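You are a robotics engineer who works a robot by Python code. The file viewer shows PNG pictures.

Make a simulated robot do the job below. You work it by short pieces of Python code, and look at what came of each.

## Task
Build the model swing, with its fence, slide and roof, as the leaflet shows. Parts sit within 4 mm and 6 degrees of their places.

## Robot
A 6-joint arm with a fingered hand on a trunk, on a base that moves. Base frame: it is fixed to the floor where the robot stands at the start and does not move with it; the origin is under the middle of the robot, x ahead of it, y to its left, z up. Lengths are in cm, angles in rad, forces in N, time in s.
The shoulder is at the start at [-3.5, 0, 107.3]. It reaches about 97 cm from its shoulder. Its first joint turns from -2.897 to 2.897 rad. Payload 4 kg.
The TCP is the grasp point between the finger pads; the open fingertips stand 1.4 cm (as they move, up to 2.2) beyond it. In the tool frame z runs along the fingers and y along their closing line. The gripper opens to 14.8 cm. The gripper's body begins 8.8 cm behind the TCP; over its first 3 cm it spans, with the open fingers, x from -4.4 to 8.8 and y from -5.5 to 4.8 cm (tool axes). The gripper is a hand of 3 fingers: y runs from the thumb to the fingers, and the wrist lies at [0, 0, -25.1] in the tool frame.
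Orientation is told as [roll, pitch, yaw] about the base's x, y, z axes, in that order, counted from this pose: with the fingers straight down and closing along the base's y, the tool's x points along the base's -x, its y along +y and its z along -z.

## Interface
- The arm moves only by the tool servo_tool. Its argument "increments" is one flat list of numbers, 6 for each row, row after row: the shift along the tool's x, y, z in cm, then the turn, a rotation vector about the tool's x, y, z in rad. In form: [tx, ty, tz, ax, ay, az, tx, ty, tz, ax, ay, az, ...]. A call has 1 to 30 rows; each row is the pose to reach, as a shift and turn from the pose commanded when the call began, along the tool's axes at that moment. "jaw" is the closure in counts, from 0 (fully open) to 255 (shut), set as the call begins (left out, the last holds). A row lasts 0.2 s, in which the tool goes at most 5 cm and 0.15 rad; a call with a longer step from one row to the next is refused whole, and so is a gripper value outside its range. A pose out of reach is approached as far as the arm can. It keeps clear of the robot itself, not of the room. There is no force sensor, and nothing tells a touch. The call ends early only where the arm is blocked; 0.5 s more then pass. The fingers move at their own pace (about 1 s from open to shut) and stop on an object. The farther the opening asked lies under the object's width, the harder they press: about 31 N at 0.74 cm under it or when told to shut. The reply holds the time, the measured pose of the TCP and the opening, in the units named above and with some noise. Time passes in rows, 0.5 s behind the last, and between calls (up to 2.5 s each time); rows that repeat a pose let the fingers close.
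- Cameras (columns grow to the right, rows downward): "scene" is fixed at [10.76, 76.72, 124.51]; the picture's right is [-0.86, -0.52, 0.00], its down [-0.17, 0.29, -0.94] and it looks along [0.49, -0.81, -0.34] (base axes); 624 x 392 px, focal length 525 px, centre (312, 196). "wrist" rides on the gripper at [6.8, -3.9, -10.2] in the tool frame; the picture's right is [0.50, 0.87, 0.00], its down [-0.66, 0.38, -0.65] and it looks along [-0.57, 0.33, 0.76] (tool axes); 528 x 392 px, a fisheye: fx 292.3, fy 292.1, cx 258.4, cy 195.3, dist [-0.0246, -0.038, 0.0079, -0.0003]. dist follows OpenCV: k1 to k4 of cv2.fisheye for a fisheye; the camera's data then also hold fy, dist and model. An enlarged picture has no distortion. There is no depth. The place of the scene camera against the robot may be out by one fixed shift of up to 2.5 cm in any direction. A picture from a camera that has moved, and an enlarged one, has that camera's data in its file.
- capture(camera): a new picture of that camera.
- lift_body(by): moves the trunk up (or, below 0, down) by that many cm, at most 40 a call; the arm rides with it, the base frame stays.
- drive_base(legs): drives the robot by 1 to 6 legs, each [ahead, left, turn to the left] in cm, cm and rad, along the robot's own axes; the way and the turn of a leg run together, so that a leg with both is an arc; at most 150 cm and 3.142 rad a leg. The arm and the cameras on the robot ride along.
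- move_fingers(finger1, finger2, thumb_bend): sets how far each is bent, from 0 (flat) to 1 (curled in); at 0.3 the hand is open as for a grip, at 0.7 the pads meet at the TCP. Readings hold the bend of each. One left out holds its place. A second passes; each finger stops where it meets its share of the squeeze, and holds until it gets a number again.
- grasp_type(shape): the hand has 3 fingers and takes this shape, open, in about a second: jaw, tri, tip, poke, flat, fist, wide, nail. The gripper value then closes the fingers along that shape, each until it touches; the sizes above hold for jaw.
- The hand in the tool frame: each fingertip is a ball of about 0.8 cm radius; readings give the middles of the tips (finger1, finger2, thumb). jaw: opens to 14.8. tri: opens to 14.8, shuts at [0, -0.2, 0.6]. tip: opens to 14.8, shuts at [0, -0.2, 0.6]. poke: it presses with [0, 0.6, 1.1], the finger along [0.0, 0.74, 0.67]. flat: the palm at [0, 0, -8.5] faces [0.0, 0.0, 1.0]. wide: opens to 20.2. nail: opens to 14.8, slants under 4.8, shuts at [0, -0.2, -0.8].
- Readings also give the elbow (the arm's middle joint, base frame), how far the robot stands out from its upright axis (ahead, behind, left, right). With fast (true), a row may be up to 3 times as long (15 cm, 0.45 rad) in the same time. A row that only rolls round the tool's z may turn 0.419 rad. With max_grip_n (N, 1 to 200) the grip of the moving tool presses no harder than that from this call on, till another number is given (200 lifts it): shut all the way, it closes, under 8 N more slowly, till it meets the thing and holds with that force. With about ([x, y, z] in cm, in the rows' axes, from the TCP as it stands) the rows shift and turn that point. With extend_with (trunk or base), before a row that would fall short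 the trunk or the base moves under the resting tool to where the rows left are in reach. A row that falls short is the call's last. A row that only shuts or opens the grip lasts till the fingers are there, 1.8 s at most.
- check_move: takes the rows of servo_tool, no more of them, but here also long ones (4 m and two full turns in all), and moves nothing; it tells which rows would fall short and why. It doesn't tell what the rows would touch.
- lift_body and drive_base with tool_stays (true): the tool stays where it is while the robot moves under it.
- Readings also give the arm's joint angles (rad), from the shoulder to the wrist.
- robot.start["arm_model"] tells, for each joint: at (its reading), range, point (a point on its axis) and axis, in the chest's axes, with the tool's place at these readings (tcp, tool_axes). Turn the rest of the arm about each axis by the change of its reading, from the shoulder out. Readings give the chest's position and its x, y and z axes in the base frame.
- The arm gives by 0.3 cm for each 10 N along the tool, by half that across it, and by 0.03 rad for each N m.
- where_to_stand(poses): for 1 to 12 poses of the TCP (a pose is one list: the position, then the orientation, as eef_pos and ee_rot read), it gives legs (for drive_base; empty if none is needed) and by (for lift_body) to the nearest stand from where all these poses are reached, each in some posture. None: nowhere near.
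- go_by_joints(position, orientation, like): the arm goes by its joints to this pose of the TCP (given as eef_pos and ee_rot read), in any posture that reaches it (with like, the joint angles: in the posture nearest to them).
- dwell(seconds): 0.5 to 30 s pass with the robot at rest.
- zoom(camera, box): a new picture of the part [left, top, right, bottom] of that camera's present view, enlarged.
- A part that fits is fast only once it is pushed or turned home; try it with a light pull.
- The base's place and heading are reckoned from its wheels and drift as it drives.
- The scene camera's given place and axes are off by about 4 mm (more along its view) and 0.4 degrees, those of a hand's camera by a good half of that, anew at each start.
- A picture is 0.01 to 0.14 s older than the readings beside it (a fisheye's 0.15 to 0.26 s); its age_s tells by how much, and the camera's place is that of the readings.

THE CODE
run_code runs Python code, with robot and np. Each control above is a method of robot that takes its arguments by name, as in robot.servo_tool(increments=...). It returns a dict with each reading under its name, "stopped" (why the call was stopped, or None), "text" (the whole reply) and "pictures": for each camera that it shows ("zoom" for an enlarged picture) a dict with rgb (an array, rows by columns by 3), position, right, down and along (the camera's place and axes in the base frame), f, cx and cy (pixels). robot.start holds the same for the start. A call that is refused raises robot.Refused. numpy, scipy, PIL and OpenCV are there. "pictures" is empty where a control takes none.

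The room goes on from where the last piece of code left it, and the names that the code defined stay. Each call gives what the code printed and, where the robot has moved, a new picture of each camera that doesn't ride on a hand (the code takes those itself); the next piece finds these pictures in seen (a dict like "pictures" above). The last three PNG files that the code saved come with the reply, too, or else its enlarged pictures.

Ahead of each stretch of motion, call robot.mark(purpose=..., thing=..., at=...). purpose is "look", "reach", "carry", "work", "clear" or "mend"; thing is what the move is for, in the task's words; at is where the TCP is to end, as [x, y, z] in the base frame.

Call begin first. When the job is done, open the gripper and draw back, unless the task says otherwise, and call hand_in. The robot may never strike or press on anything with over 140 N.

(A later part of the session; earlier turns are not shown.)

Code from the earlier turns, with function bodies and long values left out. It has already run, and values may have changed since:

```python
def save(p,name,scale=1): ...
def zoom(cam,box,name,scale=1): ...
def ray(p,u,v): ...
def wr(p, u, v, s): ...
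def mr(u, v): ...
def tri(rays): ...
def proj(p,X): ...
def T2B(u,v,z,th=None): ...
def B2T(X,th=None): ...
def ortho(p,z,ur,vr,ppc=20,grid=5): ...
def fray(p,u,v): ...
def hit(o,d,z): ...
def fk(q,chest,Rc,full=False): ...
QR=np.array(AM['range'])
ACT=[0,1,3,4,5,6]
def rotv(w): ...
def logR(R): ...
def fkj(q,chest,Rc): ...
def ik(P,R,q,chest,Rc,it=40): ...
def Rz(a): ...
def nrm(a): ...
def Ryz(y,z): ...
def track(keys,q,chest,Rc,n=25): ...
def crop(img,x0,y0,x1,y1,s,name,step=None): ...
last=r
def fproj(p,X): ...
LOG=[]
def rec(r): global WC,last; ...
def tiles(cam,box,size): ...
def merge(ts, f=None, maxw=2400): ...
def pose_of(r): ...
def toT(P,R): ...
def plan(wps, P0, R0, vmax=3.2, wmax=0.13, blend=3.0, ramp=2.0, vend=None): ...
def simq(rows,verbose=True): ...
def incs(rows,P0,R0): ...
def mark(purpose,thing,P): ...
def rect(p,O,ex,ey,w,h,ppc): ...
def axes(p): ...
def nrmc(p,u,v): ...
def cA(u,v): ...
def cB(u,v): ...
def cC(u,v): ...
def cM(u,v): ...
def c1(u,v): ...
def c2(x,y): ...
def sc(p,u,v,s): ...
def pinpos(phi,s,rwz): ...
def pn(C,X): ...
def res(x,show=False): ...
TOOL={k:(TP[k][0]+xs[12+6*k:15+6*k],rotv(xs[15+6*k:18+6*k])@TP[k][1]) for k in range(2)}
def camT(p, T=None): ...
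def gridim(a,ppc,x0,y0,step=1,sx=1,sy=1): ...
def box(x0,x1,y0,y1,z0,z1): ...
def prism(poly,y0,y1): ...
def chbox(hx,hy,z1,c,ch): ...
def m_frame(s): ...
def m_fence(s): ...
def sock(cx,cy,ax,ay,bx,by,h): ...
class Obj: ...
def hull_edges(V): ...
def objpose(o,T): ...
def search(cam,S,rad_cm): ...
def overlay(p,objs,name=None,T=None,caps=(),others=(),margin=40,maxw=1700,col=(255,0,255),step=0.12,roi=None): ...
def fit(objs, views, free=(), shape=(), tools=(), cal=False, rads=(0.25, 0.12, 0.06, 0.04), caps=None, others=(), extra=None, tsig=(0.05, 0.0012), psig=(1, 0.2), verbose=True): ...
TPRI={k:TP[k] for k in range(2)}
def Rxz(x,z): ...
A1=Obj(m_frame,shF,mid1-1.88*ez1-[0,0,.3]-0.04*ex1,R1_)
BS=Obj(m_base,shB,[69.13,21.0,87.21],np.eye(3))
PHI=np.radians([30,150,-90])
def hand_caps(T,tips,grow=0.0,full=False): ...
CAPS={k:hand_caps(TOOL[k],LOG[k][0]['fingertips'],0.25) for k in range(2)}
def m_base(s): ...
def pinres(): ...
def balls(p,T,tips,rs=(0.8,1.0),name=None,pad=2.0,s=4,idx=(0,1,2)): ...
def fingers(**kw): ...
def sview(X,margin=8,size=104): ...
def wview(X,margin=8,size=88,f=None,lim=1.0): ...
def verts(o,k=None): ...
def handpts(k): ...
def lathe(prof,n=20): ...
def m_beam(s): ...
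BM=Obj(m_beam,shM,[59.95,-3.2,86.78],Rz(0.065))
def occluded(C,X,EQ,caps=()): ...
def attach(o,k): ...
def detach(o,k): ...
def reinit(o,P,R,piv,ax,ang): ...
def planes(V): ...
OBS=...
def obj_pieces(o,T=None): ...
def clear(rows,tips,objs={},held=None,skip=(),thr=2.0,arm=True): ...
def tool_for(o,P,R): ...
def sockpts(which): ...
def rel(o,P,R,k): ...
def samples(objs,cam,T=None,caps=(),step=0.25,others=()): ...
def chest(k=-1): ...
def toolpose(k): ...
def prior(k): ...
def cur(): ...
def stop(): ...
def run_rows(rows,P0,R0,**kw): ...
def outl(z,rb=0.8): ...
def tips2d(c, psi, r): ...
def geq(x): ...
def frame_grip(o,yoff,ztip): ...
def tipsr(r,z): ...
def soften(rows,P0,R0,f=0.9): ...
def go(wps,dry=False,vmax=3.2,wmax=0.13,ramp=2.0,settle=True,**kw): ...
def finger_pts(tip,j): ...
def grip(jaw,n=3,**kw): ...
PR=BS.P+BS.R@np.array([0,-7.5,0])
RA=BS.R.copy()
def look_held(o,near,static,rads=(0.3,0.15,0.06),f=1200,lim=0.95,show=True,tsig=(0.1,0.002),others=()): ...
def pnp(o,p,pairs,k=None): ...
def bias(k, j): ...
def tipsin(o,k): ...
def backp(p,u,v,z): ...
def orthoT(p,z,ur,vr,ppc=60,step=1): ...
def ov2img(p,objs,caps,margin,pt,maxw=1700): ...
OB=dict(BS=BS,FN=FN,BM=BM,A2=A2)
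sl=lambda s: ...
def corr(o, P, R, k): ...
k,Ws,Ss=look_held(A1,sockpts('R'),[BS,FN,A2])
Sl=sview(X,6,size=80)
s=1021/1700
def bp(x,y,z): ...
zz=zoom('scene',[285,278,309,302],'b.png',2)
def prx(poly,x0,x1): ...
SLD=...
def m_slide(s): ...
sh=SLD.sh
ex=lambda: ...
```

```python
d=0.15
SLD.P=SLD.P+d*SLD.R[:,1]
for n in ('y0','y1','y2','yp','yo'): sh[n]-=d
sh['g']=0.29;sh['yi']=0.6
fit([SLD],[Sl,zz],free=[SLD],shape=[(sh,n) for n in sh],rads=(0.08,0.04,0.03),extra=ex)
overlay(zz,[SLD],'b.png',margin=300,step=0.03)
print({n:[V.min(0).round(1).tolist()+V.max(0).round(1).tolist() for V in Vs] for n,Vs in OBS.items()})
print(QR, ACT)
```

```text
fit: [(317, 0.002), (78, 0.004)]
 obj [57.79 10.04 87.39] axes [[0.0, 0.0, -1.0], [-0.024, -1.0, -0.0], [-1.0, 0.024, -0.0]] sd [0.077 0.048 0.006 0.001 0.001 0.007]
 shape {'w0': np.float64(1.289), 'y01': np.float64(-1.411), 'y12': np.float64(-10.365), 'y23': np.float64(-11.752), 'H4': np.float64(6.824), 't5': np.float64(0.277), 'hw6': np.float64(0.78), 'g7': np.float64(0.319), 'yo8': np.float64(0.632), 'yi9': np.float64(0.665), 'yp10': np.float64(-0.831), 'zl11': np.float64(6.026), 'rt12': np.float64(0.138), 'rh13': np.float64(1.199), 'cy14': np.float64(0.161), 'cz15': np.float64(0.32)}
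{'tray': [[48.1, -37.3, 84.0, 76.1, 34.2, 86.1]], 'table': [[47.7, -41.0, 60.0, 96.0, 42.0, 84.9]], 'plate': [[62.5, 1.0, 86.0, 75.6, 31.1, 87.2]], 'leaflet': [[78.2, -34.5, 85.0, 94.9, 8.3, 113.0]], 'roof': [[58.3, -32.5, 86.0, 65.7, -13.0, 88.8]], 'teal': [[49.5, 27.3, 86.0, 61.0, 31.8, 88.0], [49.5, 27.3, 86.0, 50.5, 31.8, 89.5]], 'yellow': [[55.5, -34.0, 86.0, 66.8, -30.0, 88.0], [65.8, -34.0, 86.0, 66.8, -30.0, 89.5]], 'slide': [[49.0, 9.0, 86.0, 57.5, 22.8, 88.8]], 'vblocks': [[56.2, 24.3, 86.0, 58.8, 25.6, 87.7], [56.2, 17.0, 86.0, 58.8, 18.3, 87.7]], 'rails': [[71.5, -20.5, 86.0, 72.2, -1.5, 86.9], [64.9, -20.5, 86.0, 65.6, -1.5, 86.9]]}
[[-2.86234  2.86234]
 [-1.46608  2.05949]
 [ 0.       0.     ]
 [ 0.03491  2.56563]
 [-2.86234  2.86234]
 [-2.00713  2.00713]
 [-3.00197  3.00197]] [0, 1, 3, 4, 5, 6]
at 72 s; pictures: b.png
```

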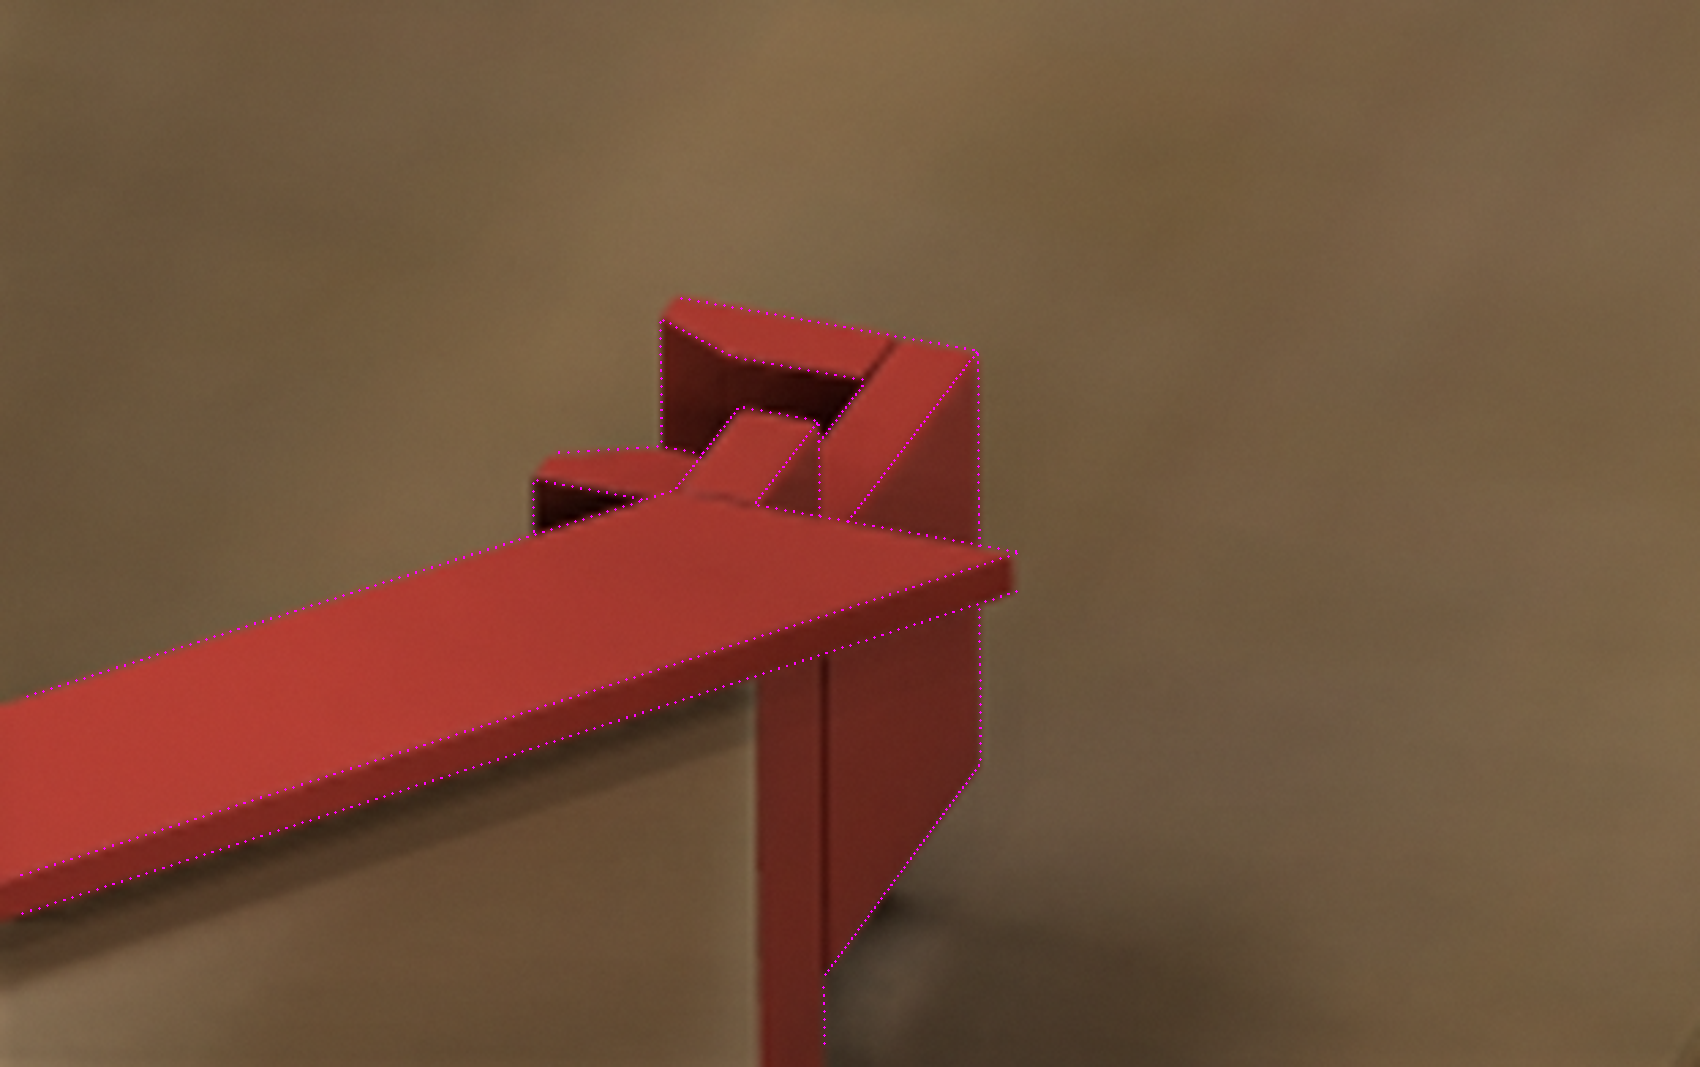

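```python
print([p.round(2) for p in finger_pts(tipsr(1.6,.55)[2],2)])
print([p.round(2) for p in finger_pts(tipsr(0.9,.55)[2],2)])
A1f=Obj(A1.fn,A1.sh,PR.copy(),RA.copy())
def hclear(T,tips,EQ,fore=None):
    caps=hand_caps(T,tips,0,True);pts=[];rad=[];lab=[]
    for j,(A,B,r) in enumerate(caps):
        for s in np.linspace(0,1,6):
            pts.append(A+s*(B-A));rad.append(r if not(j<9 and j%3==2) else 1.0-0.2*s);lab.append('f%d.%d'%(j//3,j%3) if j<9 else 'link' if j==9 else 'cam' if j==len(caps)-1 else 'palm')
    pts=np.array(pts);rad=np.array(rad);out={}
    for n,eqs in EQ.items():
        d=np.min([(pts@e[:,:3].T+e[:,3]).max(1) for e in eqs],0)-rad;j=d.argmin();out[n]=(round(float(d[j]),2),lab[j])
    return out
EQp={n:[planes(V) for V in OBS[n]] for n in('tray','vblocks','teal')}
EQf={n:[planes(V) for V in OBS[n]] for n in('tray','plate')}
for n,o in dict(BS=BS,A1=A1f,BM=BM).items(): EQf[n]=[planes(V) for V in obj_pieces(o)]
tS=nrm(np.array([0,sh['y1']-sh['y0'],-sh['H']]));nS=np.cross([1,0,0],tS);nS*=np.sign(nS[2]);print(tS,nS)   # down-slope, chute normal
topS=np.array([0,sh['y0'],sh['H']])
def sgrip(s,al,j,rp,xd,th=0.22):
    # tool pose in slide frame; j single finger on chute side
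    z=np.cos(al)*np.array([1.,0,0])+np.sin(al)*tS
    e=np.array([np.cos(PHI[j]),np.sin(PHI[j]),0]);Rg=np.array([nS,np.cross(z,nS),z]).T@np.array([e,np.cross([0,0,1],e),[0,0,1]])
    mid=topS+s*tS+np.array([xd,0,0])-0.8*nS
    Pg=mid+0.5*rp*nS-0.55*z
    rs=th+1.6-0.5*rp;tips=tipsr(rp,.55);tips[j]=list(rs*e+[0,0,.55])
    return Pg,Rg,tips
for al in (0,10,20,30,40):
  for s_ in (2.5,3.5,4.5,5.5):
    Pg,Rg,tips=sgrip(s_,np.radians(al),2,1.5,-0.3)
    a=hclear((SLD.P+SLD.R@Pg,SLD.R@Rg),tips,EQp);b=hclear((PR+RA@Pg,RA@Rg),tips,EQf)
    print(al,s_,a['tray'],a['vblocks'],'|',b)
```

```text
[array([ 0. , -3.9, -9. ]), array([ 0.  , -4.82, -4.  ]), array([ 0.  , -2.95, -1.16]), array([ 0.  , -1.6 ,  0.55])]
[array([ 0. , -3.9, -9. ]), array([ 0.  , -4.21, -3.93]), array([ 0.  , -2.35, -1.08]), array([ 0.  , -0.9 ,  0.55])]
[ 0.         -0.79530959 -0.60620348] [-0.         -0.60620348  0.79530959]
0 2.5 (0.81, 'f2.2') (1.24, 'f0.1') | {'tray': (0.98, 'f0.0'), 'plate': (-0.15, 'f0.0'), 'BS': (-0.2, 'f0.0'), 'A1': (-1.13, 'f1.1'), 'BM': (1.65, 'f0.0')}
0 3.5 (0.81, 'f2.2') (0.64, 'f0.1') | {'tray': (0.37, 'f0.0'), 'plate': (-0.76, 'f0.0'), 'BS': (-0.81, 'f0.0'), 'A1': (-0.71, 'f1.1'), 'BM': (0.86, 'f0.0')}
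0 4.5 (0.81, 'f2.2') (0.14, 'f0.2') | {'tray': (-0.23, 'f0.0'), 'plate': (-1.36, 'f0.0'), 'BS': (-1.02, 'f0.1'), 'A1': (-0.28, 'f1.1'), 'BM': (0.18, 'palm')}
0 5.5 (0.81, 'f2.2') (-0.36, 'f0.2') | {'tray': (-0.84, 'f0.0'), 'plate': (-1.59, 'f0.0'), 'BS': (-0.93, 'f0.1'), 'A1': (0.14, 'f1.1'), 'BM': (-0.59, 'f0.0')}
10 2.5 (0.58, 'f1.2') (1.63, 'f0.1') | {'tray': (1.49, 'f0.0'), 'plate': (0.36, 'f0.0'), 'BS': (0.31, 'f0.0'), 'A1': (-1.16, 'f1.1'), 'BM': (2.4, 'f0.0')}
10 3.5 (0.58, 'f1.2') (0.99, 'f0.2') | {'tray': (0.88, 'f0.0'), 'plate': (-0.25, 'f0.0'), 'BS': (-0.29, 'f0.0'), 'A1': (-1.06, 'f1.1'), 'BM': (1.71, 'f0.0')}
10 4.5 (0.58, 'f1.2') (0.39, 'f0.2') | {'tray': (0.28, 'f0.0'), 'plate': (-0.85, 'f0.0'), 'BS': (-0.9, 'f0.0'), 'A1': (-0.71, 'f1.1'), 'BM': (1.04, 'f0.0')}
10 5.5 (0.58, 'f1.2') (-0.25, 'f0.2') | {'tray': (-0.33, 'f0.0'), 'plate': (-1.46, 'f0.0'), 'BS': (-0.99, 'f0.0'), 'A1': (-0.36, 'f1.1'), 'BM': (0.39, 'f0.0')}
20 2.5 (0.36, 'f1.2') (1.94, 'f0.1') | {'tray': (2.06, 'f0.0'), 'plate': (0.93, 'f0.0'), 'BS': (0.89, 'f0.0'), 'A1': (-1.1, 'f1.1'), 'BM': (3.0, 'f0.0')}
20 3.5 (0.36, 'f1.2') (1.25, 'f0.2') | {'tray': (1.46, 'f0.0'), 'plate': (0.33, 'f0.0'), 'BS': (0.28, 'f0.0'), 'A1': (-0.99, 'f1.1'), 'BM': (2.35, 'f0.0')}
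20 4.5 (0.36, 'f1.2') (0.54, 'f0.2') | {'tray': (0.85, 'f0.0'), 'plate': (-0.28, 'f0.0'), 'BS': (-0.32, 'f0.0'), 'A1': (-1.04, 'f1.1'), 'BM': (1.75, 'f0.0')}
20 5.5 (0.36, 'f1.2') (-0.16, 'f0.2') | {'tray': (0.25, 'f0.0'), 'plate': (-0.88, 'f0.0'), 'BS': (-0.93, 'f0.0'), 'A1': (-1.1, 'f1.0'), 'BM': (1.16, 'f0.0')}
30 2.5 (0.16, 'f1.2') (2.25, 'f0.2') | {'tray': (2.68, 'f0.0'), 'plate': (1.55, 'f0.0'), 'BS': (1.2, 'f0.0'), 'A1': (-1.17, 'f1.1'), 'BM': (3.59, 'f0.0')}
30 3.5 (0.16, 'f1.2') (1.47, 'f0.2') | {'tray': (2.08, 'f0.0'), 'plate': (0.95, 'f0.0'), 'BS': (0.9, 'f0.0'), 'A1': (-0.98, 'f1.1'), 'BM': (2.79, 'f0.0')}
30 4.5 (0.16, 'f1.2') (0.69, 'f0.2') | {'tray': (1.47, 'f0.0'), 'plate': (0.34, 'f0.0'), 'BS': (0.29, 'f0.0'), 'A1': (-0.74, 'f1.1'), 'BM': (2.41, 'f0.0')}
30 5.5 (0.16, 'f1.2') (-0.09, 'f0.2') | {'tray': (0.86, 'f0.0'), 'plate': (-0.27, 'f0.0'), 'BS': (-0.31, 'f0.0'), 'A1': (-1.03, 'f1.0'), 'BM': (1.71, 'f0.0')}
40 2.5 (-0.03, 'f1.2') (2.36, 'f0.2') | {'tray': (3.32, 'f0.0'), 'plate': (2.19, 'f0.0'), 'BS': (0.87, 'f0.1'), 'A1': (-1.17, 'f1.1'), 'BM': (4.23, 'f0.1')}
40 3.5 (-0.03, 'f1.2') (1.58, 'f0.2') | {'tray': (2.72, 'f0.0'), 'plate': (1.59, 'f0.0'), 'BS': (1.16, 'f0.0'), 'A1': (-1.0, 'f1.1'), 'BM': (3.64, 'f0.0')}
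40 4.5 (-0.03, 'f1.2') (0.8, 'f0.2') | {'tray': (2.11, 'f0.0'), 'plate': (0.98, 'f0.0'), 'BS': (0.94, 'f0.0'), 'A1': (-0.65, 'f1.1'), 'BM': (2.85, 'f0.0')}
40 5.5 (-0.03, 'f1.2') (0.02, 'f0.2') | {'tray': (1.5, 'f0.0'), 'plate': (0.37, 'f0.0'), 'BS': (0.33, 'f0.0'), 'A1': (-0.54, 'f1.0'), 'BM': (2.3, 'f0.0')}
at 72 s; pictures: none, as the robot has not moved
```

```python
def sgrip2(s,al,be,j,rp,xp,th=0.22):
    # single finger j on the underside; pair balls on the bed at depth xp
    ex_=np.array([1.,0,0]);z=np.cos(be)*ex_-np.sin(be)*nS;m=np.cos(be)*nS+np.sin(be)*ex_
    z=np.cos(al)*z+np.sin(al)*tS
    e=np.array([np.cos(PHI[j]),np.sin(PHI[j]),0]);Rg=np.array([-m,np.cross(z,-m),z]).T@np.array([e,np.cross([0,0,1],e),[0,0,1]])
    mid=topS+s*tS+xp*ex_+(th+0.85)*nS
    Pg=mid-0.5*rp*m-0.55*z
    rs=(th+1.65)/np.cos(be)-0.5*rp;tips=tipsr(rp,.55);tips[j]=list(rs*e+[0,0,.55])
    return Pg,Rg,tips
q0=np.array(last['joint angles']);c0,Rc0=chest()
for j in (0,1,2):
 for al,be,s_ in [(0,20,4),(0,20,5),(10,20,5),(0,25,5)]:
    Pg,Rg,tips=sgrip2(s_,np.radians(al),np.radians(be),j,1.7,0.0)
    Tp=(SLD.P+SLD.R@Pg,SLD.R@Rg);Tf=(PR+RA@Pg,RA@Rg)
    a=hclear(Tp,tips,EQp);b=hclear(Tf,tips,EQf)
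    P0,R0=cur();rows=plan([Tp],P0,R0);qs,em,mg=simq(rows,False);rows2=plan([Tf],*Tp);qs2,em2,mg2=simq(rows+rows2,False)
    print(j,al,be,s_,a['tray'],a['vblocks'],'|',{n:v for n,v in b.items() if v[0]<2},'\n    q',qs[-1].round(2),round(em,2),qs2[-1].round(2),round(em2,2),mg2.round(2),'rot',np.linalg.norm(logR(Tp[1]@R0.T)).round(2),np.linalg.norm(logR(Tf[1]@Tp[1].T)).round(2))
```

```text
0 0 20 4 (0.51, 'f1.2') (1.79, 'f2.1') | {'tray': (-0.18, 'cam'), 'plate': (1.47, 'f0.0'), 'BS': (1.41, 'f0.0'), 'A1': (1.83, 'f0.0'), 'BM': (0.92, 'cam')} 
    q [-0.65  0.41  0.    1.97  5.54  0.68 -3.32] 0.0 [-0.28  0.58  0.    2.25  9.5   1.15 -4.62] 0.0 [ 2.21  1.25  0.16 -6.64  0.4  -2.05] rot 2.73 3.12
0 0 20 5 (0.51, 'f1.2') (1.17, 'f2.1') | {'tray': (-0.79, 'cam'), 'plate': (0.87, 'f0.0'), 'BS': (0.82, 'f0.0'), 'BM': (0.85, 'cam')} 
    q [-0.66  0.43  0.    1.93  5.56  0.7  -3.34] 0.0 [-0.26  0.59  0.    2.25  9.48  1.17 -4.61] 0.0 [ 2.2   1.25  0.18 -6.61  0.4  -2.05] rot 2.73 3.12
0 10 20 5 (0.27, 'f1.2') (1.18, 'f0.2') | {'tray': (0.83, 'cam'), 'plate': (1.32, 'f0.0'), 'BS': (1.28, 'f0.0'), 'A1': (1.99, 'f0.0')} 
    q [-0.63  0.35  0.    2.08  5.33  0.47 -3.14] 0.0 [-0.35  0.54  0.    2.23  6.61 -1.   -1.6 ] 0.0 [ 2.24  1.25  0.16 -3.75  0.4  -0.14] rot 2.62 3.12
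0 0 25 5 (0.51, 'f1.2') (1.18, 'f0.2') | {'tray': (0.11, 'cam'), 'plate': (1.25, 'f0.0'), 'BS': (1.21, 'f0.0'), 'BM': (1.1, 'cam')} 
    q [-0.7   0.44  0.    1.95  5.41  0.73 -3.18] 0.0 [-0.22  0.55  0.    2.25  9.38  1.05 -4.57] 0.0 [ 2.16  1.25  0.16 -6.52  0.4  -1.95] rot 2.69 3.12
1 0 20 4 (0.51, 'f2.2') (1.79, 'f0.1') | {'plate': (1.47, 'f1.0'), 'BS': (1.41, 'f1.0'), 'A1': (1.83, 'f1.0')} 
    q [-0.65  0.41  0.    1.96 -0.74  0.68  0.86] 0.0 [-0.28  0.58  0.    2.25  3.22  1.15 -0.43] 0.0 [ 2.21  1.25  0.28 -0.35  0.4   1.04] rot 1.79 3.12
1 0 20 5 (0.51, 'f2.2') (1.17, 'f0.1') | {'plate': (0.87, 'f1.0'), 'BS': (0.82, 'f1.0')} 
    q [-0.66  0.43  0.    1.93 -0.73  0.7   0.85] 0.0 [-0.26  0.59  0.    2.25  3.19  1.17 -0.42] 0.0 [ 2.21  1.25  0.29 -0.33  0.4   1.04] rot 1.79 3.12
1 10 20 5 (0.27, 'f2.2') (1.18, 'f1.2') | {'plate': (1.32, 'f1.0'), 'BS': (1.28, 'f1.0'), 'A1': (1.99, 'f1.0')} 
    q [-0.63  0.35  0.    2.08 -0.95  0.47  1.04] 0.0 [-0.35  0.54  0.    2.23  0.33 -1.    2.59] 0.0 [2.24 1.25 0.27 1.32 0.4  0.41] rot 1.64 3.12
1 0 25 5 (0.51, 'f2.2') (1.18, 'f1.2') | {'plate': (1.25, 'f1.0'), 'BS': (1.21, 'f1.0')} 
    q [-0.7   0.44  0.    1.95 -0.87  0.73  1.01] 0.0 [-0.22  0.55  0.    2.25  3.09  1.05 -0.38] 0.0 [ 2.16  1.25  0.3  -0.23  0.4   1.03] rot 1.83 3.12
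2 0 20 4 (0.51, 'f0.2') (1.79, 'f1.1') | {'plate': (1.47, 'f2.0'), 'BS': (1.41, 'f2.0'), 'A1': (1.83, 'f2.0')} 
    q [-0.65  0.41  0.    1.96 -0.74  0.68 -1.23] 0.0 [-0.28  0.58  0.    2.25  3.22  1.15 -2.52] 0.0 [ 2.21  1.25  0.28 -0.35  0.4   0.05] rot 2.28 3.12
2 0 20 5 (0.51, 'f0.2') (1.17, 'f1.1') | {'plate': (0.87, 'f2.0'), 'BS': (0.82, 'f2.0')} 
    q [-0.66  0.43  0.    1.93 -0.73  0.7  -1.24] 0.0 [-0.26  0.59  0.    2.25  3.19  1.17 -2.51] 0.0 [ 2.21  1.25  0.29 -0.33  0.4   0.05] rot 2.28 3.12
2 10 20 5 (0.27, 'f0.2') (1.18, 'f2.2') | {'plate': (1.32, 'f2.0'), 'BS': (1.28, 'f2.0'), 'A1': (1.99, 'f2.0')} 
    q [-0.63  0.35  0.    2.08 -0.95  0.47 -1.05] 0.0 [-0.35  0.54  0.    2.23  0.33 -1.    0.5 ] 0.0 [2.24 1.25 0.27 1.34 0.4  0.74] rot 2.27 3.12
2 0 25 5 (0.51, 'f0.2') (1.18, 'f2.2') | {'plate': (1.25, 'f2.0'), 'BS': (1.21, 'f2.0')} 
    q [-0.7   0.44  0.    1.95 -0.87  0.73 -1.08] 0.0 [-0.22  0.55  0.    2.25  3.09  1.05 -2.47] 0.0 [ 2.16  1.25  0.3  -0.23  0.4   0.14] rot 2.35 3.12
at 72 s; pictures: none, as the robot has not moved
```

```python
for i,L in enumerate(LOG):
    r=L[0];print(i,r['t'],r.get('shape'),r['bend'],[round(float(np.hypot(t[0],t[1])),2) for t in r['fingertips']],[t[2] for t in r['fingertips']],np.round(r['joint angles'],2)[4:])
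```

```text
0 1.9 jaw [0.3, 0.3, 0.3] [8.22, 8.2, 8.22] [0.62, 0.56, 0.61] [ 0.11  1.24 -2.28]
1 4.9 jaw [0.3, 0.3, 0.3] [8.22, 8.2, 8.22] [0.62, 0.56, 0.61] [ 0.01  1.11 -1.63]
2 6.2 fingers [0.3, 0.3, 0.85] [8.22, 8.2, 2.01] [0.62, 0.56, -2.51] [ 0.01  1.11 -1.63]
3 8.5 fingers [0.3, 0.3, 1.0] [8.22, 8.2, 2.58] [0.62, 0.56, -4.08] [ 0.01  0.93 -1.55]
4 9.8 fingers [0.35, 0.35, 1.0] [7.23, 7.26, 2.5] [0.71, 0.76, -4.3] [ 0.01  0.93 -1.55]
5 11.1 fingers [0.36, 0.36, 1.0] [7.07, 7.03, 2.68] [0.58, 0.67, -4.41] [ 0.01  1.01 -1.55]
6 15.6 fingers [0.36, 0.36, 1.0] [7.15, 7.03, 2.68] [0.56, 0.67, -4.41] [-2.37  0.92 -0.45]
7 17.0 fingers [0.36, 0.36, 1.0] [7.15, 7.03, 2.68] [0.56, 0.67, -4.41] [-2.51  1.24 -0.3 ]
8 18.3 fingers [0.36, 0.36, 1.0] [7.15, 7.03, 2.68] [0.56, 0.67, -4.41] [-2.51  1.25 -0.29]
9 18.9 fingers [0.36, 0.36, 1.0] [7.01, 7.03, 2.68] [0.62, 0.67, -4.41] [-2.51  1.26 -0.28]
10 20.1 fingers [0.32, 0.32, 1.0] [7.92, 7.73, 2.57] [0.62, 0.61, -4.47] [-2.51  1.26 -0.28]
11 21.8 fingers [0.32, 0.32, 1.0] [7.92, 7.8, 2.51] [0.62, 0.55, -4.6] [-2.3   0.88 -0.48]
12 27.0 jaw [0.53, 0.53, 0.53] [3.92, 3.91, 3.94] [0.57, 0.56, 0.58] [ 0.01  0.97 -0.25]
13 28.8 jaw [0.53, 0.53, 0.53] [3.92, 3.91, 3.94] [0.57, 0.56, 0.58] [ 0.02  0.87 -0.26]
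14 29.6 jaw [0.53, 0.53, 0.53] [3.92, 3.91, 3.94] [0.57, 0.56, 0.58] [ 0.02  0.87 -0.27]
15 30.9 jaw [0.6, 0.59, 0.59] [2.54, 2.84, 2.93] [0.6, 0.52, 0.67] [ 0.02  0.87 -0.27]
16 35.5 jaw [0.7, 0.71, 0.59] [0.85, 0.63, 3.03] [0.47, 0.47, 0.62] [ 1.62  1.49 -0.86]
17 38.2 jaw [0.7, 0.71, 0.59] [0.85, 0.63, 3.03] [0.47, 0.47, 0.62] [ 0.96  0.93 -0.22]
18 39.3 jaw [0.7, 0.71, 0.59] [0.85, 0.63, 3.03] [0.47, 0.47, 0.62] [ 0.96  0.92 -0.23]
19 40.9 jaw [0.7, 0.71, 0.59] [0.85, 0.63, 3.03] [0.47, 0.47, 0.62] [ 0.98  0.91 -0.26]
20 42.2 fingers [0.64, 0.66, 0.53] [1.98, 1.64, 3.98] [0.43, 0.38, 0.64] [ 0.98  0.91 -0.26]
21 46.6 jaw [0.53, 0.53, 0.53] [3.98, 3.88, 3.98] [0.61, 0.55, 0.64] [-0.01  0.69 -1.46]
22 48.3 jaw [0.53, 0.53, 0.53] [3.98, 3.88, 3.98] [0.61, 0.55, 0.64] [-0.    0.61 -1.48]
23 49.3 jaw [0.53, 0.53, 0.53] [3.85, 3.88, 3.98] [0.46, 0.55, 0.64] [-0.    0.61 -1.48]
24 50.4 jaw [0.59, 0.61, 0.59] [2.81, 2.57, 2.51] [0.5, 0.5, 0.47] [-0.01  0.61 -1.48]
25 54.0 jaw [0.59, 0.6, 0.6] [2.79, 2.56, 2.26] [0.62, 0.44, 0.51] [-0.01  0.54 -2.56]
26 55.1 jaw [0.6, 0.6, 0.6] [2.6, 2.65, 2.7] [0.54, 0.53, 0.58] [-0.01  0.59 -2.56]
27 56.9 jaw [0.53, 0.53, 0.53] [4.0, 3.99, 4.09] [0.63, 0.59, 0.61] [-0.06  0.52 -1.65]
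28 58.4 jaw [0.53, 0.53, 0.53] [4.0, 3.99, 4.09] [0.63, 0.59, 0.61] [-0.03  0.46 -1.74]
29 59.1 jaw [0.53, 0.53, 0.53] [4.0, 3.99, 4.09] [0.63, 0.59, 0.61] [-0.02  0.45 -1.75]
30 60.4 fingers [0.59, 0.55, 0.64] [2.59, 3.56, 1.87] [0.71, 0.58, 0.57] [-0.02  0.45 -1.75]
31 61.3 fingers [0.65, 0.56, 0.65] [1.79, 3.33, 1.79] [0.65, 0.52, 0.6] [-0.02  0.45 -1.75]
32 62.6 fingers [0.65, 0.59, 0.65] [1.82, 2.82, 1.88] [0.55, 0.64, 0.6] [-0.03  0.45 -1.75]
33 64.7 fingers [0.65, 0.59, 0.65] [1.67, 2.85, 1.7] [0.63, 0.72, 0.62] [-0.02  0.72 -1.41]
34 69.4 fingers [0.65, 0.59, 0.65] [1.67, 2.85, 1.7] [0.63, 0.72, 0.62] [ 1.51  1.61 -1.91]
35 70.7 fingers [0.65, 0.59, 0.65] [1.67, 2.85, 1.7] [0.63, 0.72, 0.62] [ 1.52  1.61 -1.92]
36 72.4 fingers [0.65, 0.59, 0.65] [1.67, 2.85, 1.61] [0.63, 0.72, 0.56] [ 1.52  1.61 -1.95]
at 72 s; pictures: none, as the robot has not moved
```

```python
Pg,Rg,tipsS=sgrip2(4.7,0,np.radians(20),2,1.8,0.0)
Tp=(SLD.P+SLD.R@Pg,SLD.R@Rg);print(Tp,np.round(tipsS,2))
P0,R0=cur();w=logR(Tp[1]@R0.T);sl=lambda s:rotv(s*w)@R0
nW=SLD.R@nS
pre=Tp[0]-3.6*Tp[1][:,2]+0.45*nW
wps=[(P0+[-0.45,-1.2,0],R0,0.8),(P0+[-1.2,-4.5,0],R0,2),((57,9,100),sl(.5)),(pre-3*Tp[1][:,2],Tp[1]),(pre,Tp[1],1.5)]
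rows=go(wps,dry=True,wmax=0.14)
A1s=Obj(A1.fn,A1.sh,*objpose(A1,TOOL[k]))
clear(rows[2:],tipsr(3.5,.58),OB|{'A1':A1s,'SLD':SLD},skip=('slide',),thr=4)
```

```text
(array([53.61371977, 15.54209865, 88.21315342]), array([[-0.62524607, -0.7333186 ,  0.26704154],
       [-0.78042767,  0.5875506 , -0.21381523],
       [-0.00010574, -0.34209374, -0.93966582]])) [[ 1.56  0.9   0.55]
 [-1.56  0.9   0.55]
 [ 0.   -1.09  0.55]]
rows 25 ikerr 0.00 margins [2.15 1.25 0.63 1.34 0.35 0.83] max dq [0.09 0.06 0.04 0.2  0.09 0.16] qend [-0.7   0.35  0.    1.94 -0.68  0.77 -1.27]
clearance: {('A1', 'hand'): (0.81, 0, 'f1.2'), ('SLD', 'hand'): (1.79, 22, 'f1.2'), ('vblocks', 'hand'): (2.33, 22, 'f1.2'), ('tray', 'hand'): (3.57, 22, 'f0.2'), ('teal', 'hand'): (3.48, 22, 'f1.1')}
at 72 s; pictures: none, as the robot has not moved
```

```python
detach(A1,k);OB['A1']=A1
mark('clear','right A-frame',P0+[-1.2,-4.5,0])
fingers(finger1=0.59,finger2=0.53,thumb_bend=0.57)
mark('reach','slide',Tp[0])
go(wps,wmax=0.14,jaw=163)
k=stop()
Ws=wview(verts(SLD),f=1200,lim=0.98);Ss=sview(np.r_[verts(SLD),verts(A1)],10)
fit([SLD,A1,BS],[(Ss,[A1,BS])],free=[A1],rads=(0.3,0.15,0.06),caps=CAPS);rel(A1,PR,RA,k)
fit([SLD],[Ws,Sl,zz],free=[SLD],tools=[k],rads=(0.3,0.15,0.06),caps=CAPS,tsig=(0.1,0.003),extra=ex)
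overlay(Ss,[SLD,A1],'b.png',caps=CAPS[k],margin=100);overlay(Ws,[SLD],'a.png',caps=CAPS[k],margin=200)
```

```text
None [0.59, 0.53, 0.57] [[2.42, 1.56, 0.61], [-3.28, 1.93, 0.69], [-0.04, -3.27, 0.57]] 3.84 fingers
rows 25 ikerr 0.00 margins [2.15 1.25 0.63 1.34 0.35 0.83] max dq [0.09 0.06 0.04 0.2  0.09 0.16] qend [-0.7   0.35  0.    1.94 -0.68  0.77 -1.27]
t 78.9 at [52.15 16.6  91.83] err [-0.15  0.01  0.23] [0.002 0.001 0.002] w 5.22 bend [0.55, 0.55, 0.56] chest z 107.79
fit: [(832, 0.008)]
 obj [69.17 13.62 87.27] axes [[1.0, 0.001, 0.004], [-0.001, 1.0, -0.001], [-0.004, 0.001, 1.0]] sd [0.057 0.078 0.049 0.003 0.002 0.002]
offset [ 0.051 -0.027 -0.002] rot(deg) [-0.05 -0.04 -0.06]
fit: [(319, 0.005), (317, 0.003), (78, 0.004)]
 obj [57.79 10.04 87.39] axes [[0.0, -0.0, -1.0], [-0.024, -1.0, 0.0], [-1.0, 0.024, -0.0]] sd [0.006 0.014 0.005 0.001 0.001 0.001]
 tool 38 [52.19 16.72 91.92] [0.04 0.12 0.1 ] [ 0.0005  0.0005 -0.0015]
at 79 s; pictures: scene, b.png, a.png
```

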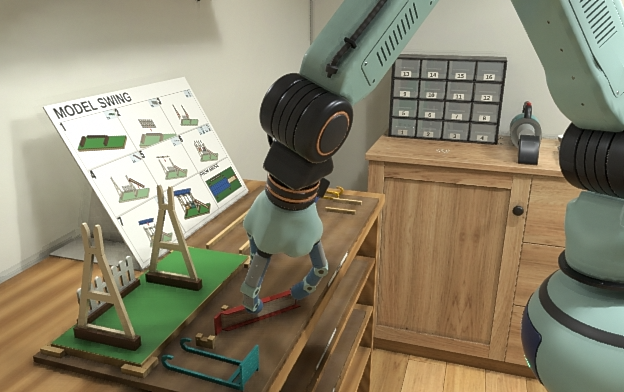

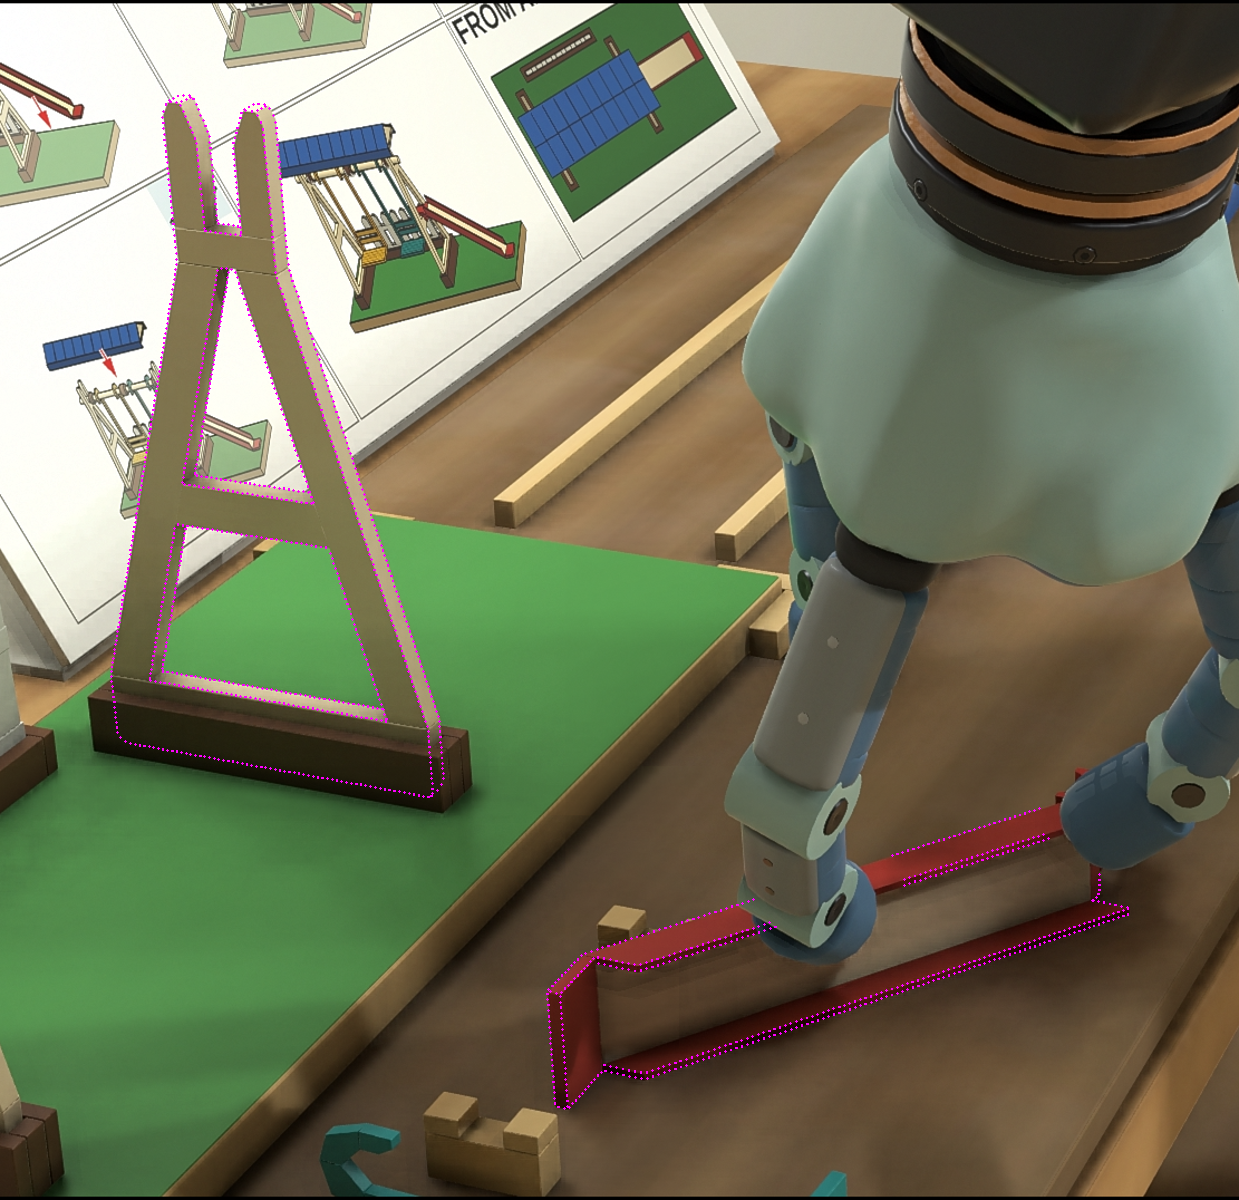

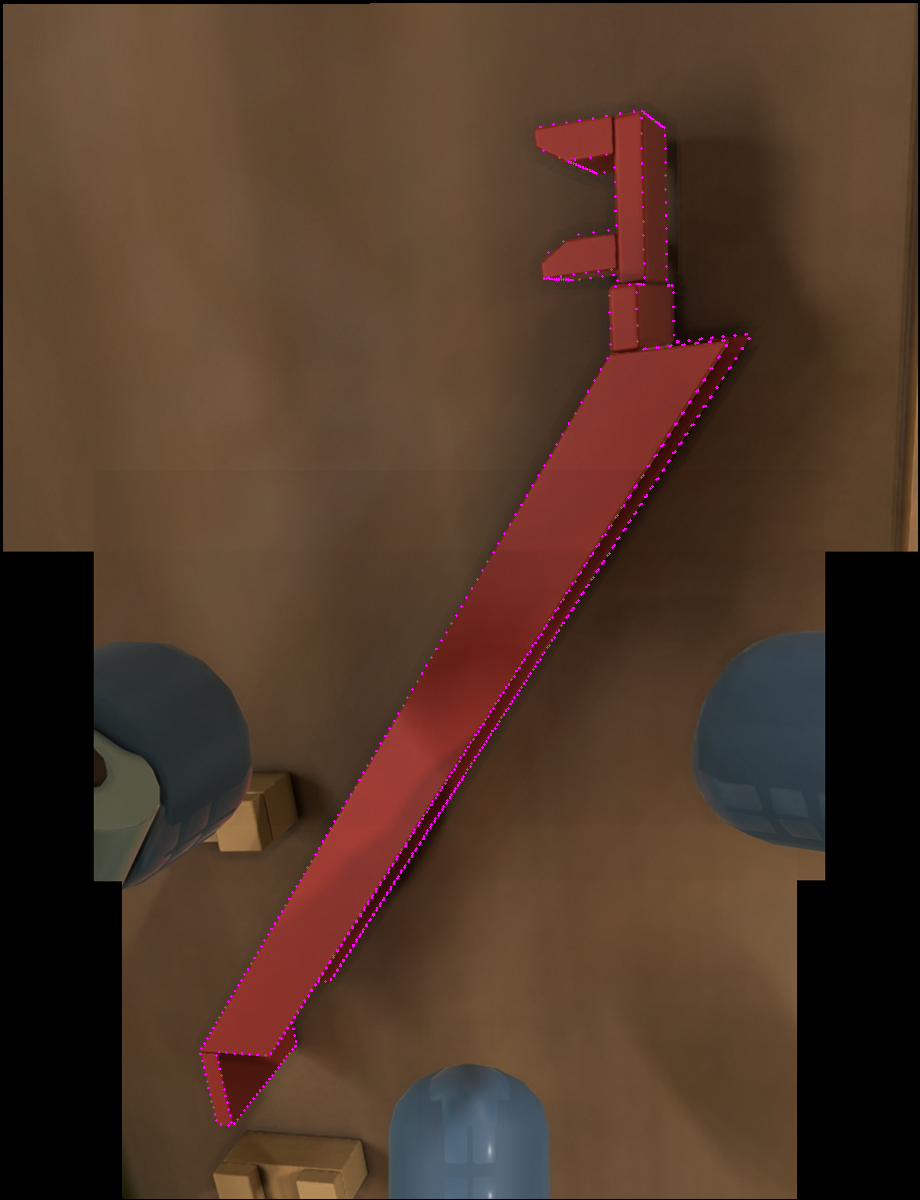

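```python
Pg,Rg,tipsS=sgrip2(4.7,0,np.radians(20),2,1.8,0.03);Pg=Pg+0.1*nS
Tp=(SLD.P+SLD.R@Pg,SLD.R@Rg)
def cmd(P,R,k):
    Pc,Rc=cur();return Pc+(P-TOOL[k][0]),R@TOOL[k][1].T@Rc
Pn,Rn=cmd(*Tp,k)
wps=[(Pn+0.45*nW-0.7*Rn[:,2],Rn,1.0),(Pn,Rn,0.4)]
rows=go(wps,dry=True)
clear(rows,tipsr(2.8,.55),{'SLD':SLD},skip=('slide',),thr=2)
go(wps,jaw=184)
k=stop()
Ws=wview(verts(SLD),f=1200,lim=0.98);Ss=sview(verts(SLD),10)
fit([SLD],[Ws,Sl,zz],free=[],tools=[k],rads=(0.3,0.15,0.06),caps=CAPS,tsig=(0.1,0.003))
overlay(Ss,[SLD],'b.png',caps=CAPS[k],margin=100);overlay(Ws,[SLD],'a.png',caps=CAPS[k],margin=200)
def tipsS_(k):
    P,R=objpose(SLD,TOOL[k])
    for t in LOG[k][0]['fingertips']:
        X=R.T@(TOOL[k][0]+TOOL[k][1]@np.array(t)-P)-topS;print('x %.2f s %.2f n %.2f r %.2f'%(X[0],X@tS,X@nS,np.hypot(t[0],t[1])))
tipsS_(k)
```

```text
rows 9 ikerr 0.00 margins [2.16 1.64 0.62 2.13 1.24 1.72] max dq [0.01 0.02 0.   0.02 0.02 0.01] qend [-0.66  0.42  0.    1.94 -0.73  0.69 -1.24]
clearance: {('SLD', 'hand'): (0.15, 8, 'f1.2'), ('tray', 'hand'): (0.3, 8, 'f0.2'), ('vblocks', 'hand'): (1.23, 8, 'f1.2'), ('table', 'hand'): (1.48, 8, 'f0.2')}
rows 9 ikerr 0.00 margins [2.16 1.64 0.62 2.13 1.24 1.72] max dq [0.01 0.02 0.   0.02 0.02 0.01] qend [-0.66  0.42  0.    1.94 -0.73  0.69 -1.24]
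t 80.9 at [53.52 15.55 88.1 ] err [-0.02 -0.05 -0.09] [-0.004  0.     0.   ] w 4.08 bend [0.59, 0.59, 0.59] chest z 107.79
fit: [(181, 0.004), (317, 0.003), (78, 0.004)]
 tool 39 [53.52 15.59 88.15] [0.   0.03 0.06] [-0.0008 -0.0009 -0.0016]
x 0.24 s 2.36 n 1.62 r 2.69
x 0.27 s 7.17 n 1.62 r 2.86
x -1.13 s 4.70 n -2.28 r 2.75
at 81 s; pictures: scene, b.png, a.png
```

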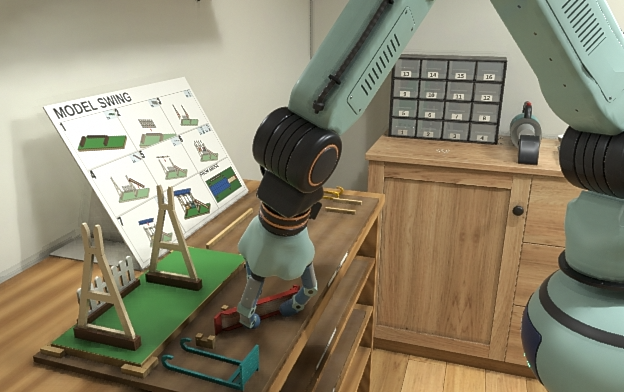

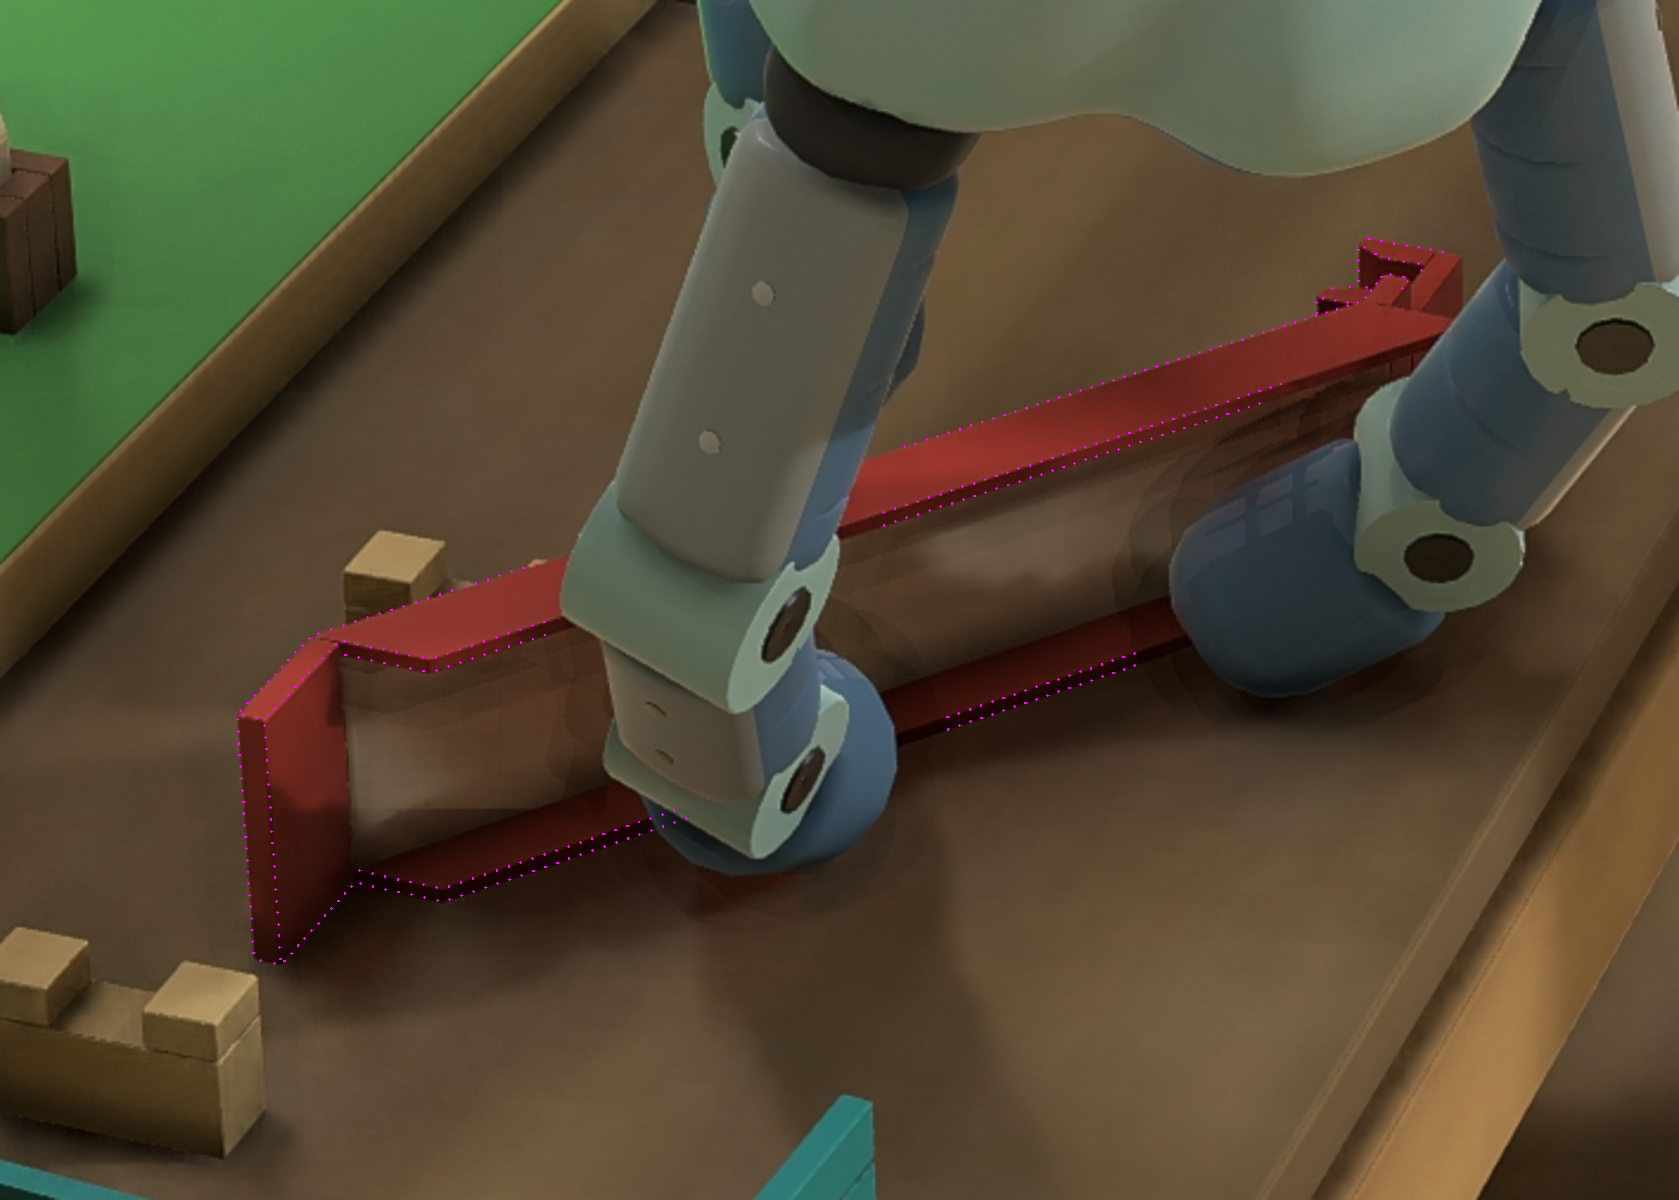

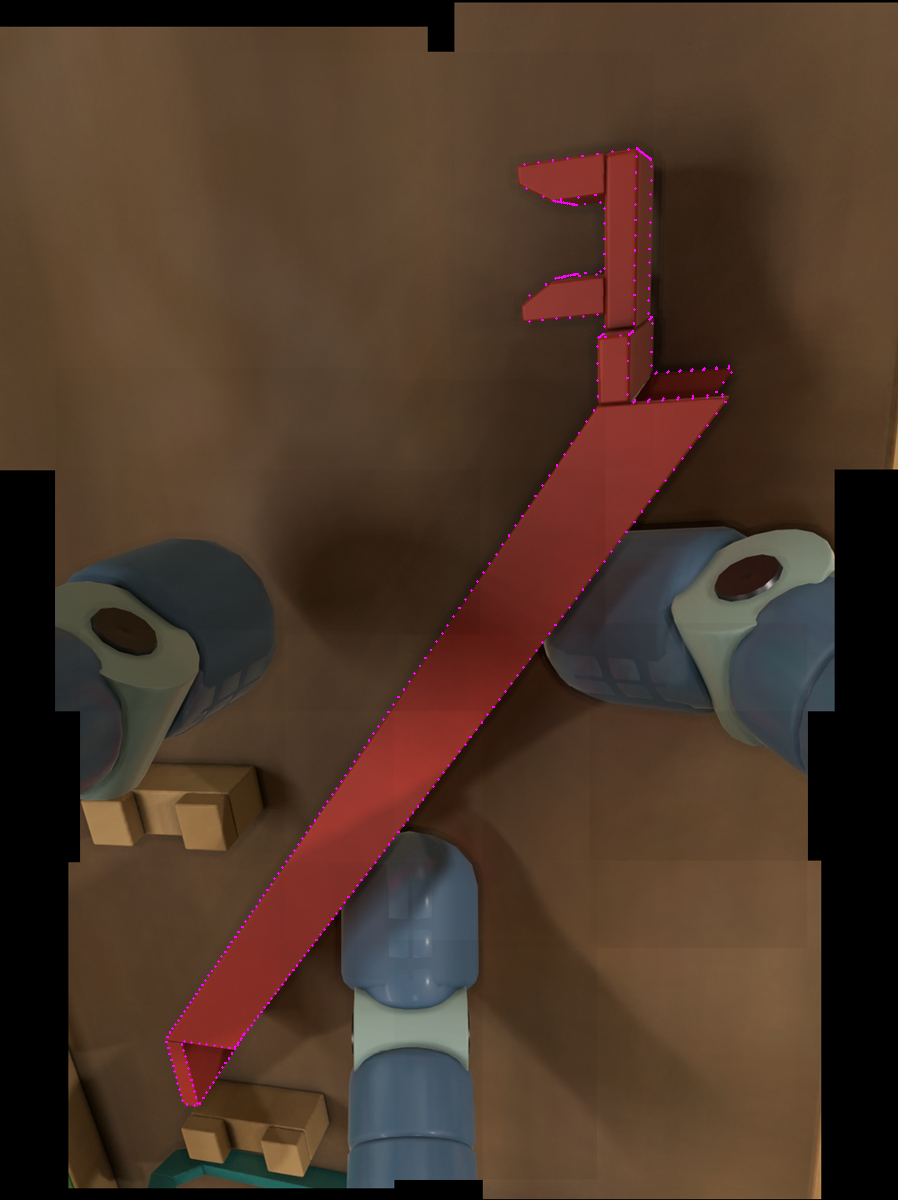

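```python
fingers(finger1=0.645,finger2=0.645,thumb_bend=0.705)
k=stop()
Ws=wview(verts(SLD),f=1200,lim=0.98);Ss=sview(verts(SLD),10)
TOOL[k]=TPRI[k]=TOOL[k-1]
fit([SLD],[Ws,Ss],free=[SLD],rads=(0.3,0.15,0.06),caps=CAPS)
overlay(Ss,[SLD],'b.png',caps=CAPS[k],margin=100);overlay(Ws,[SLD],'a.png',caps=CAPS[k],margin=200)
tipsS_(k)
```

```text
None [0.6, 0.6, 0.68] [[2.18, 1.27, 0.67], [-2.17, 1.34, 0.7], [0.02, -1.57, 0.83]] 2.13 fingers
fit: [(181, 0.005), (170, 0.007)]
 obj [57.75 10.04 87.42] axes [[0.001, -0.002, -1.0], [-0.025, -1.0, 0.002], [-1.0, 0.025, -0.001]] sd [0.006 0.005 0.022 0.002 0.003 0.001]
x 0.31 s 2.51 n 1.45 r 2.52
x 0.38 s 6.86 n 1.50 r 2.55
x -0.51 s 4.67 n -1.28 r 1.57
at 82 s; pictures: scene, b.png, a.png
```

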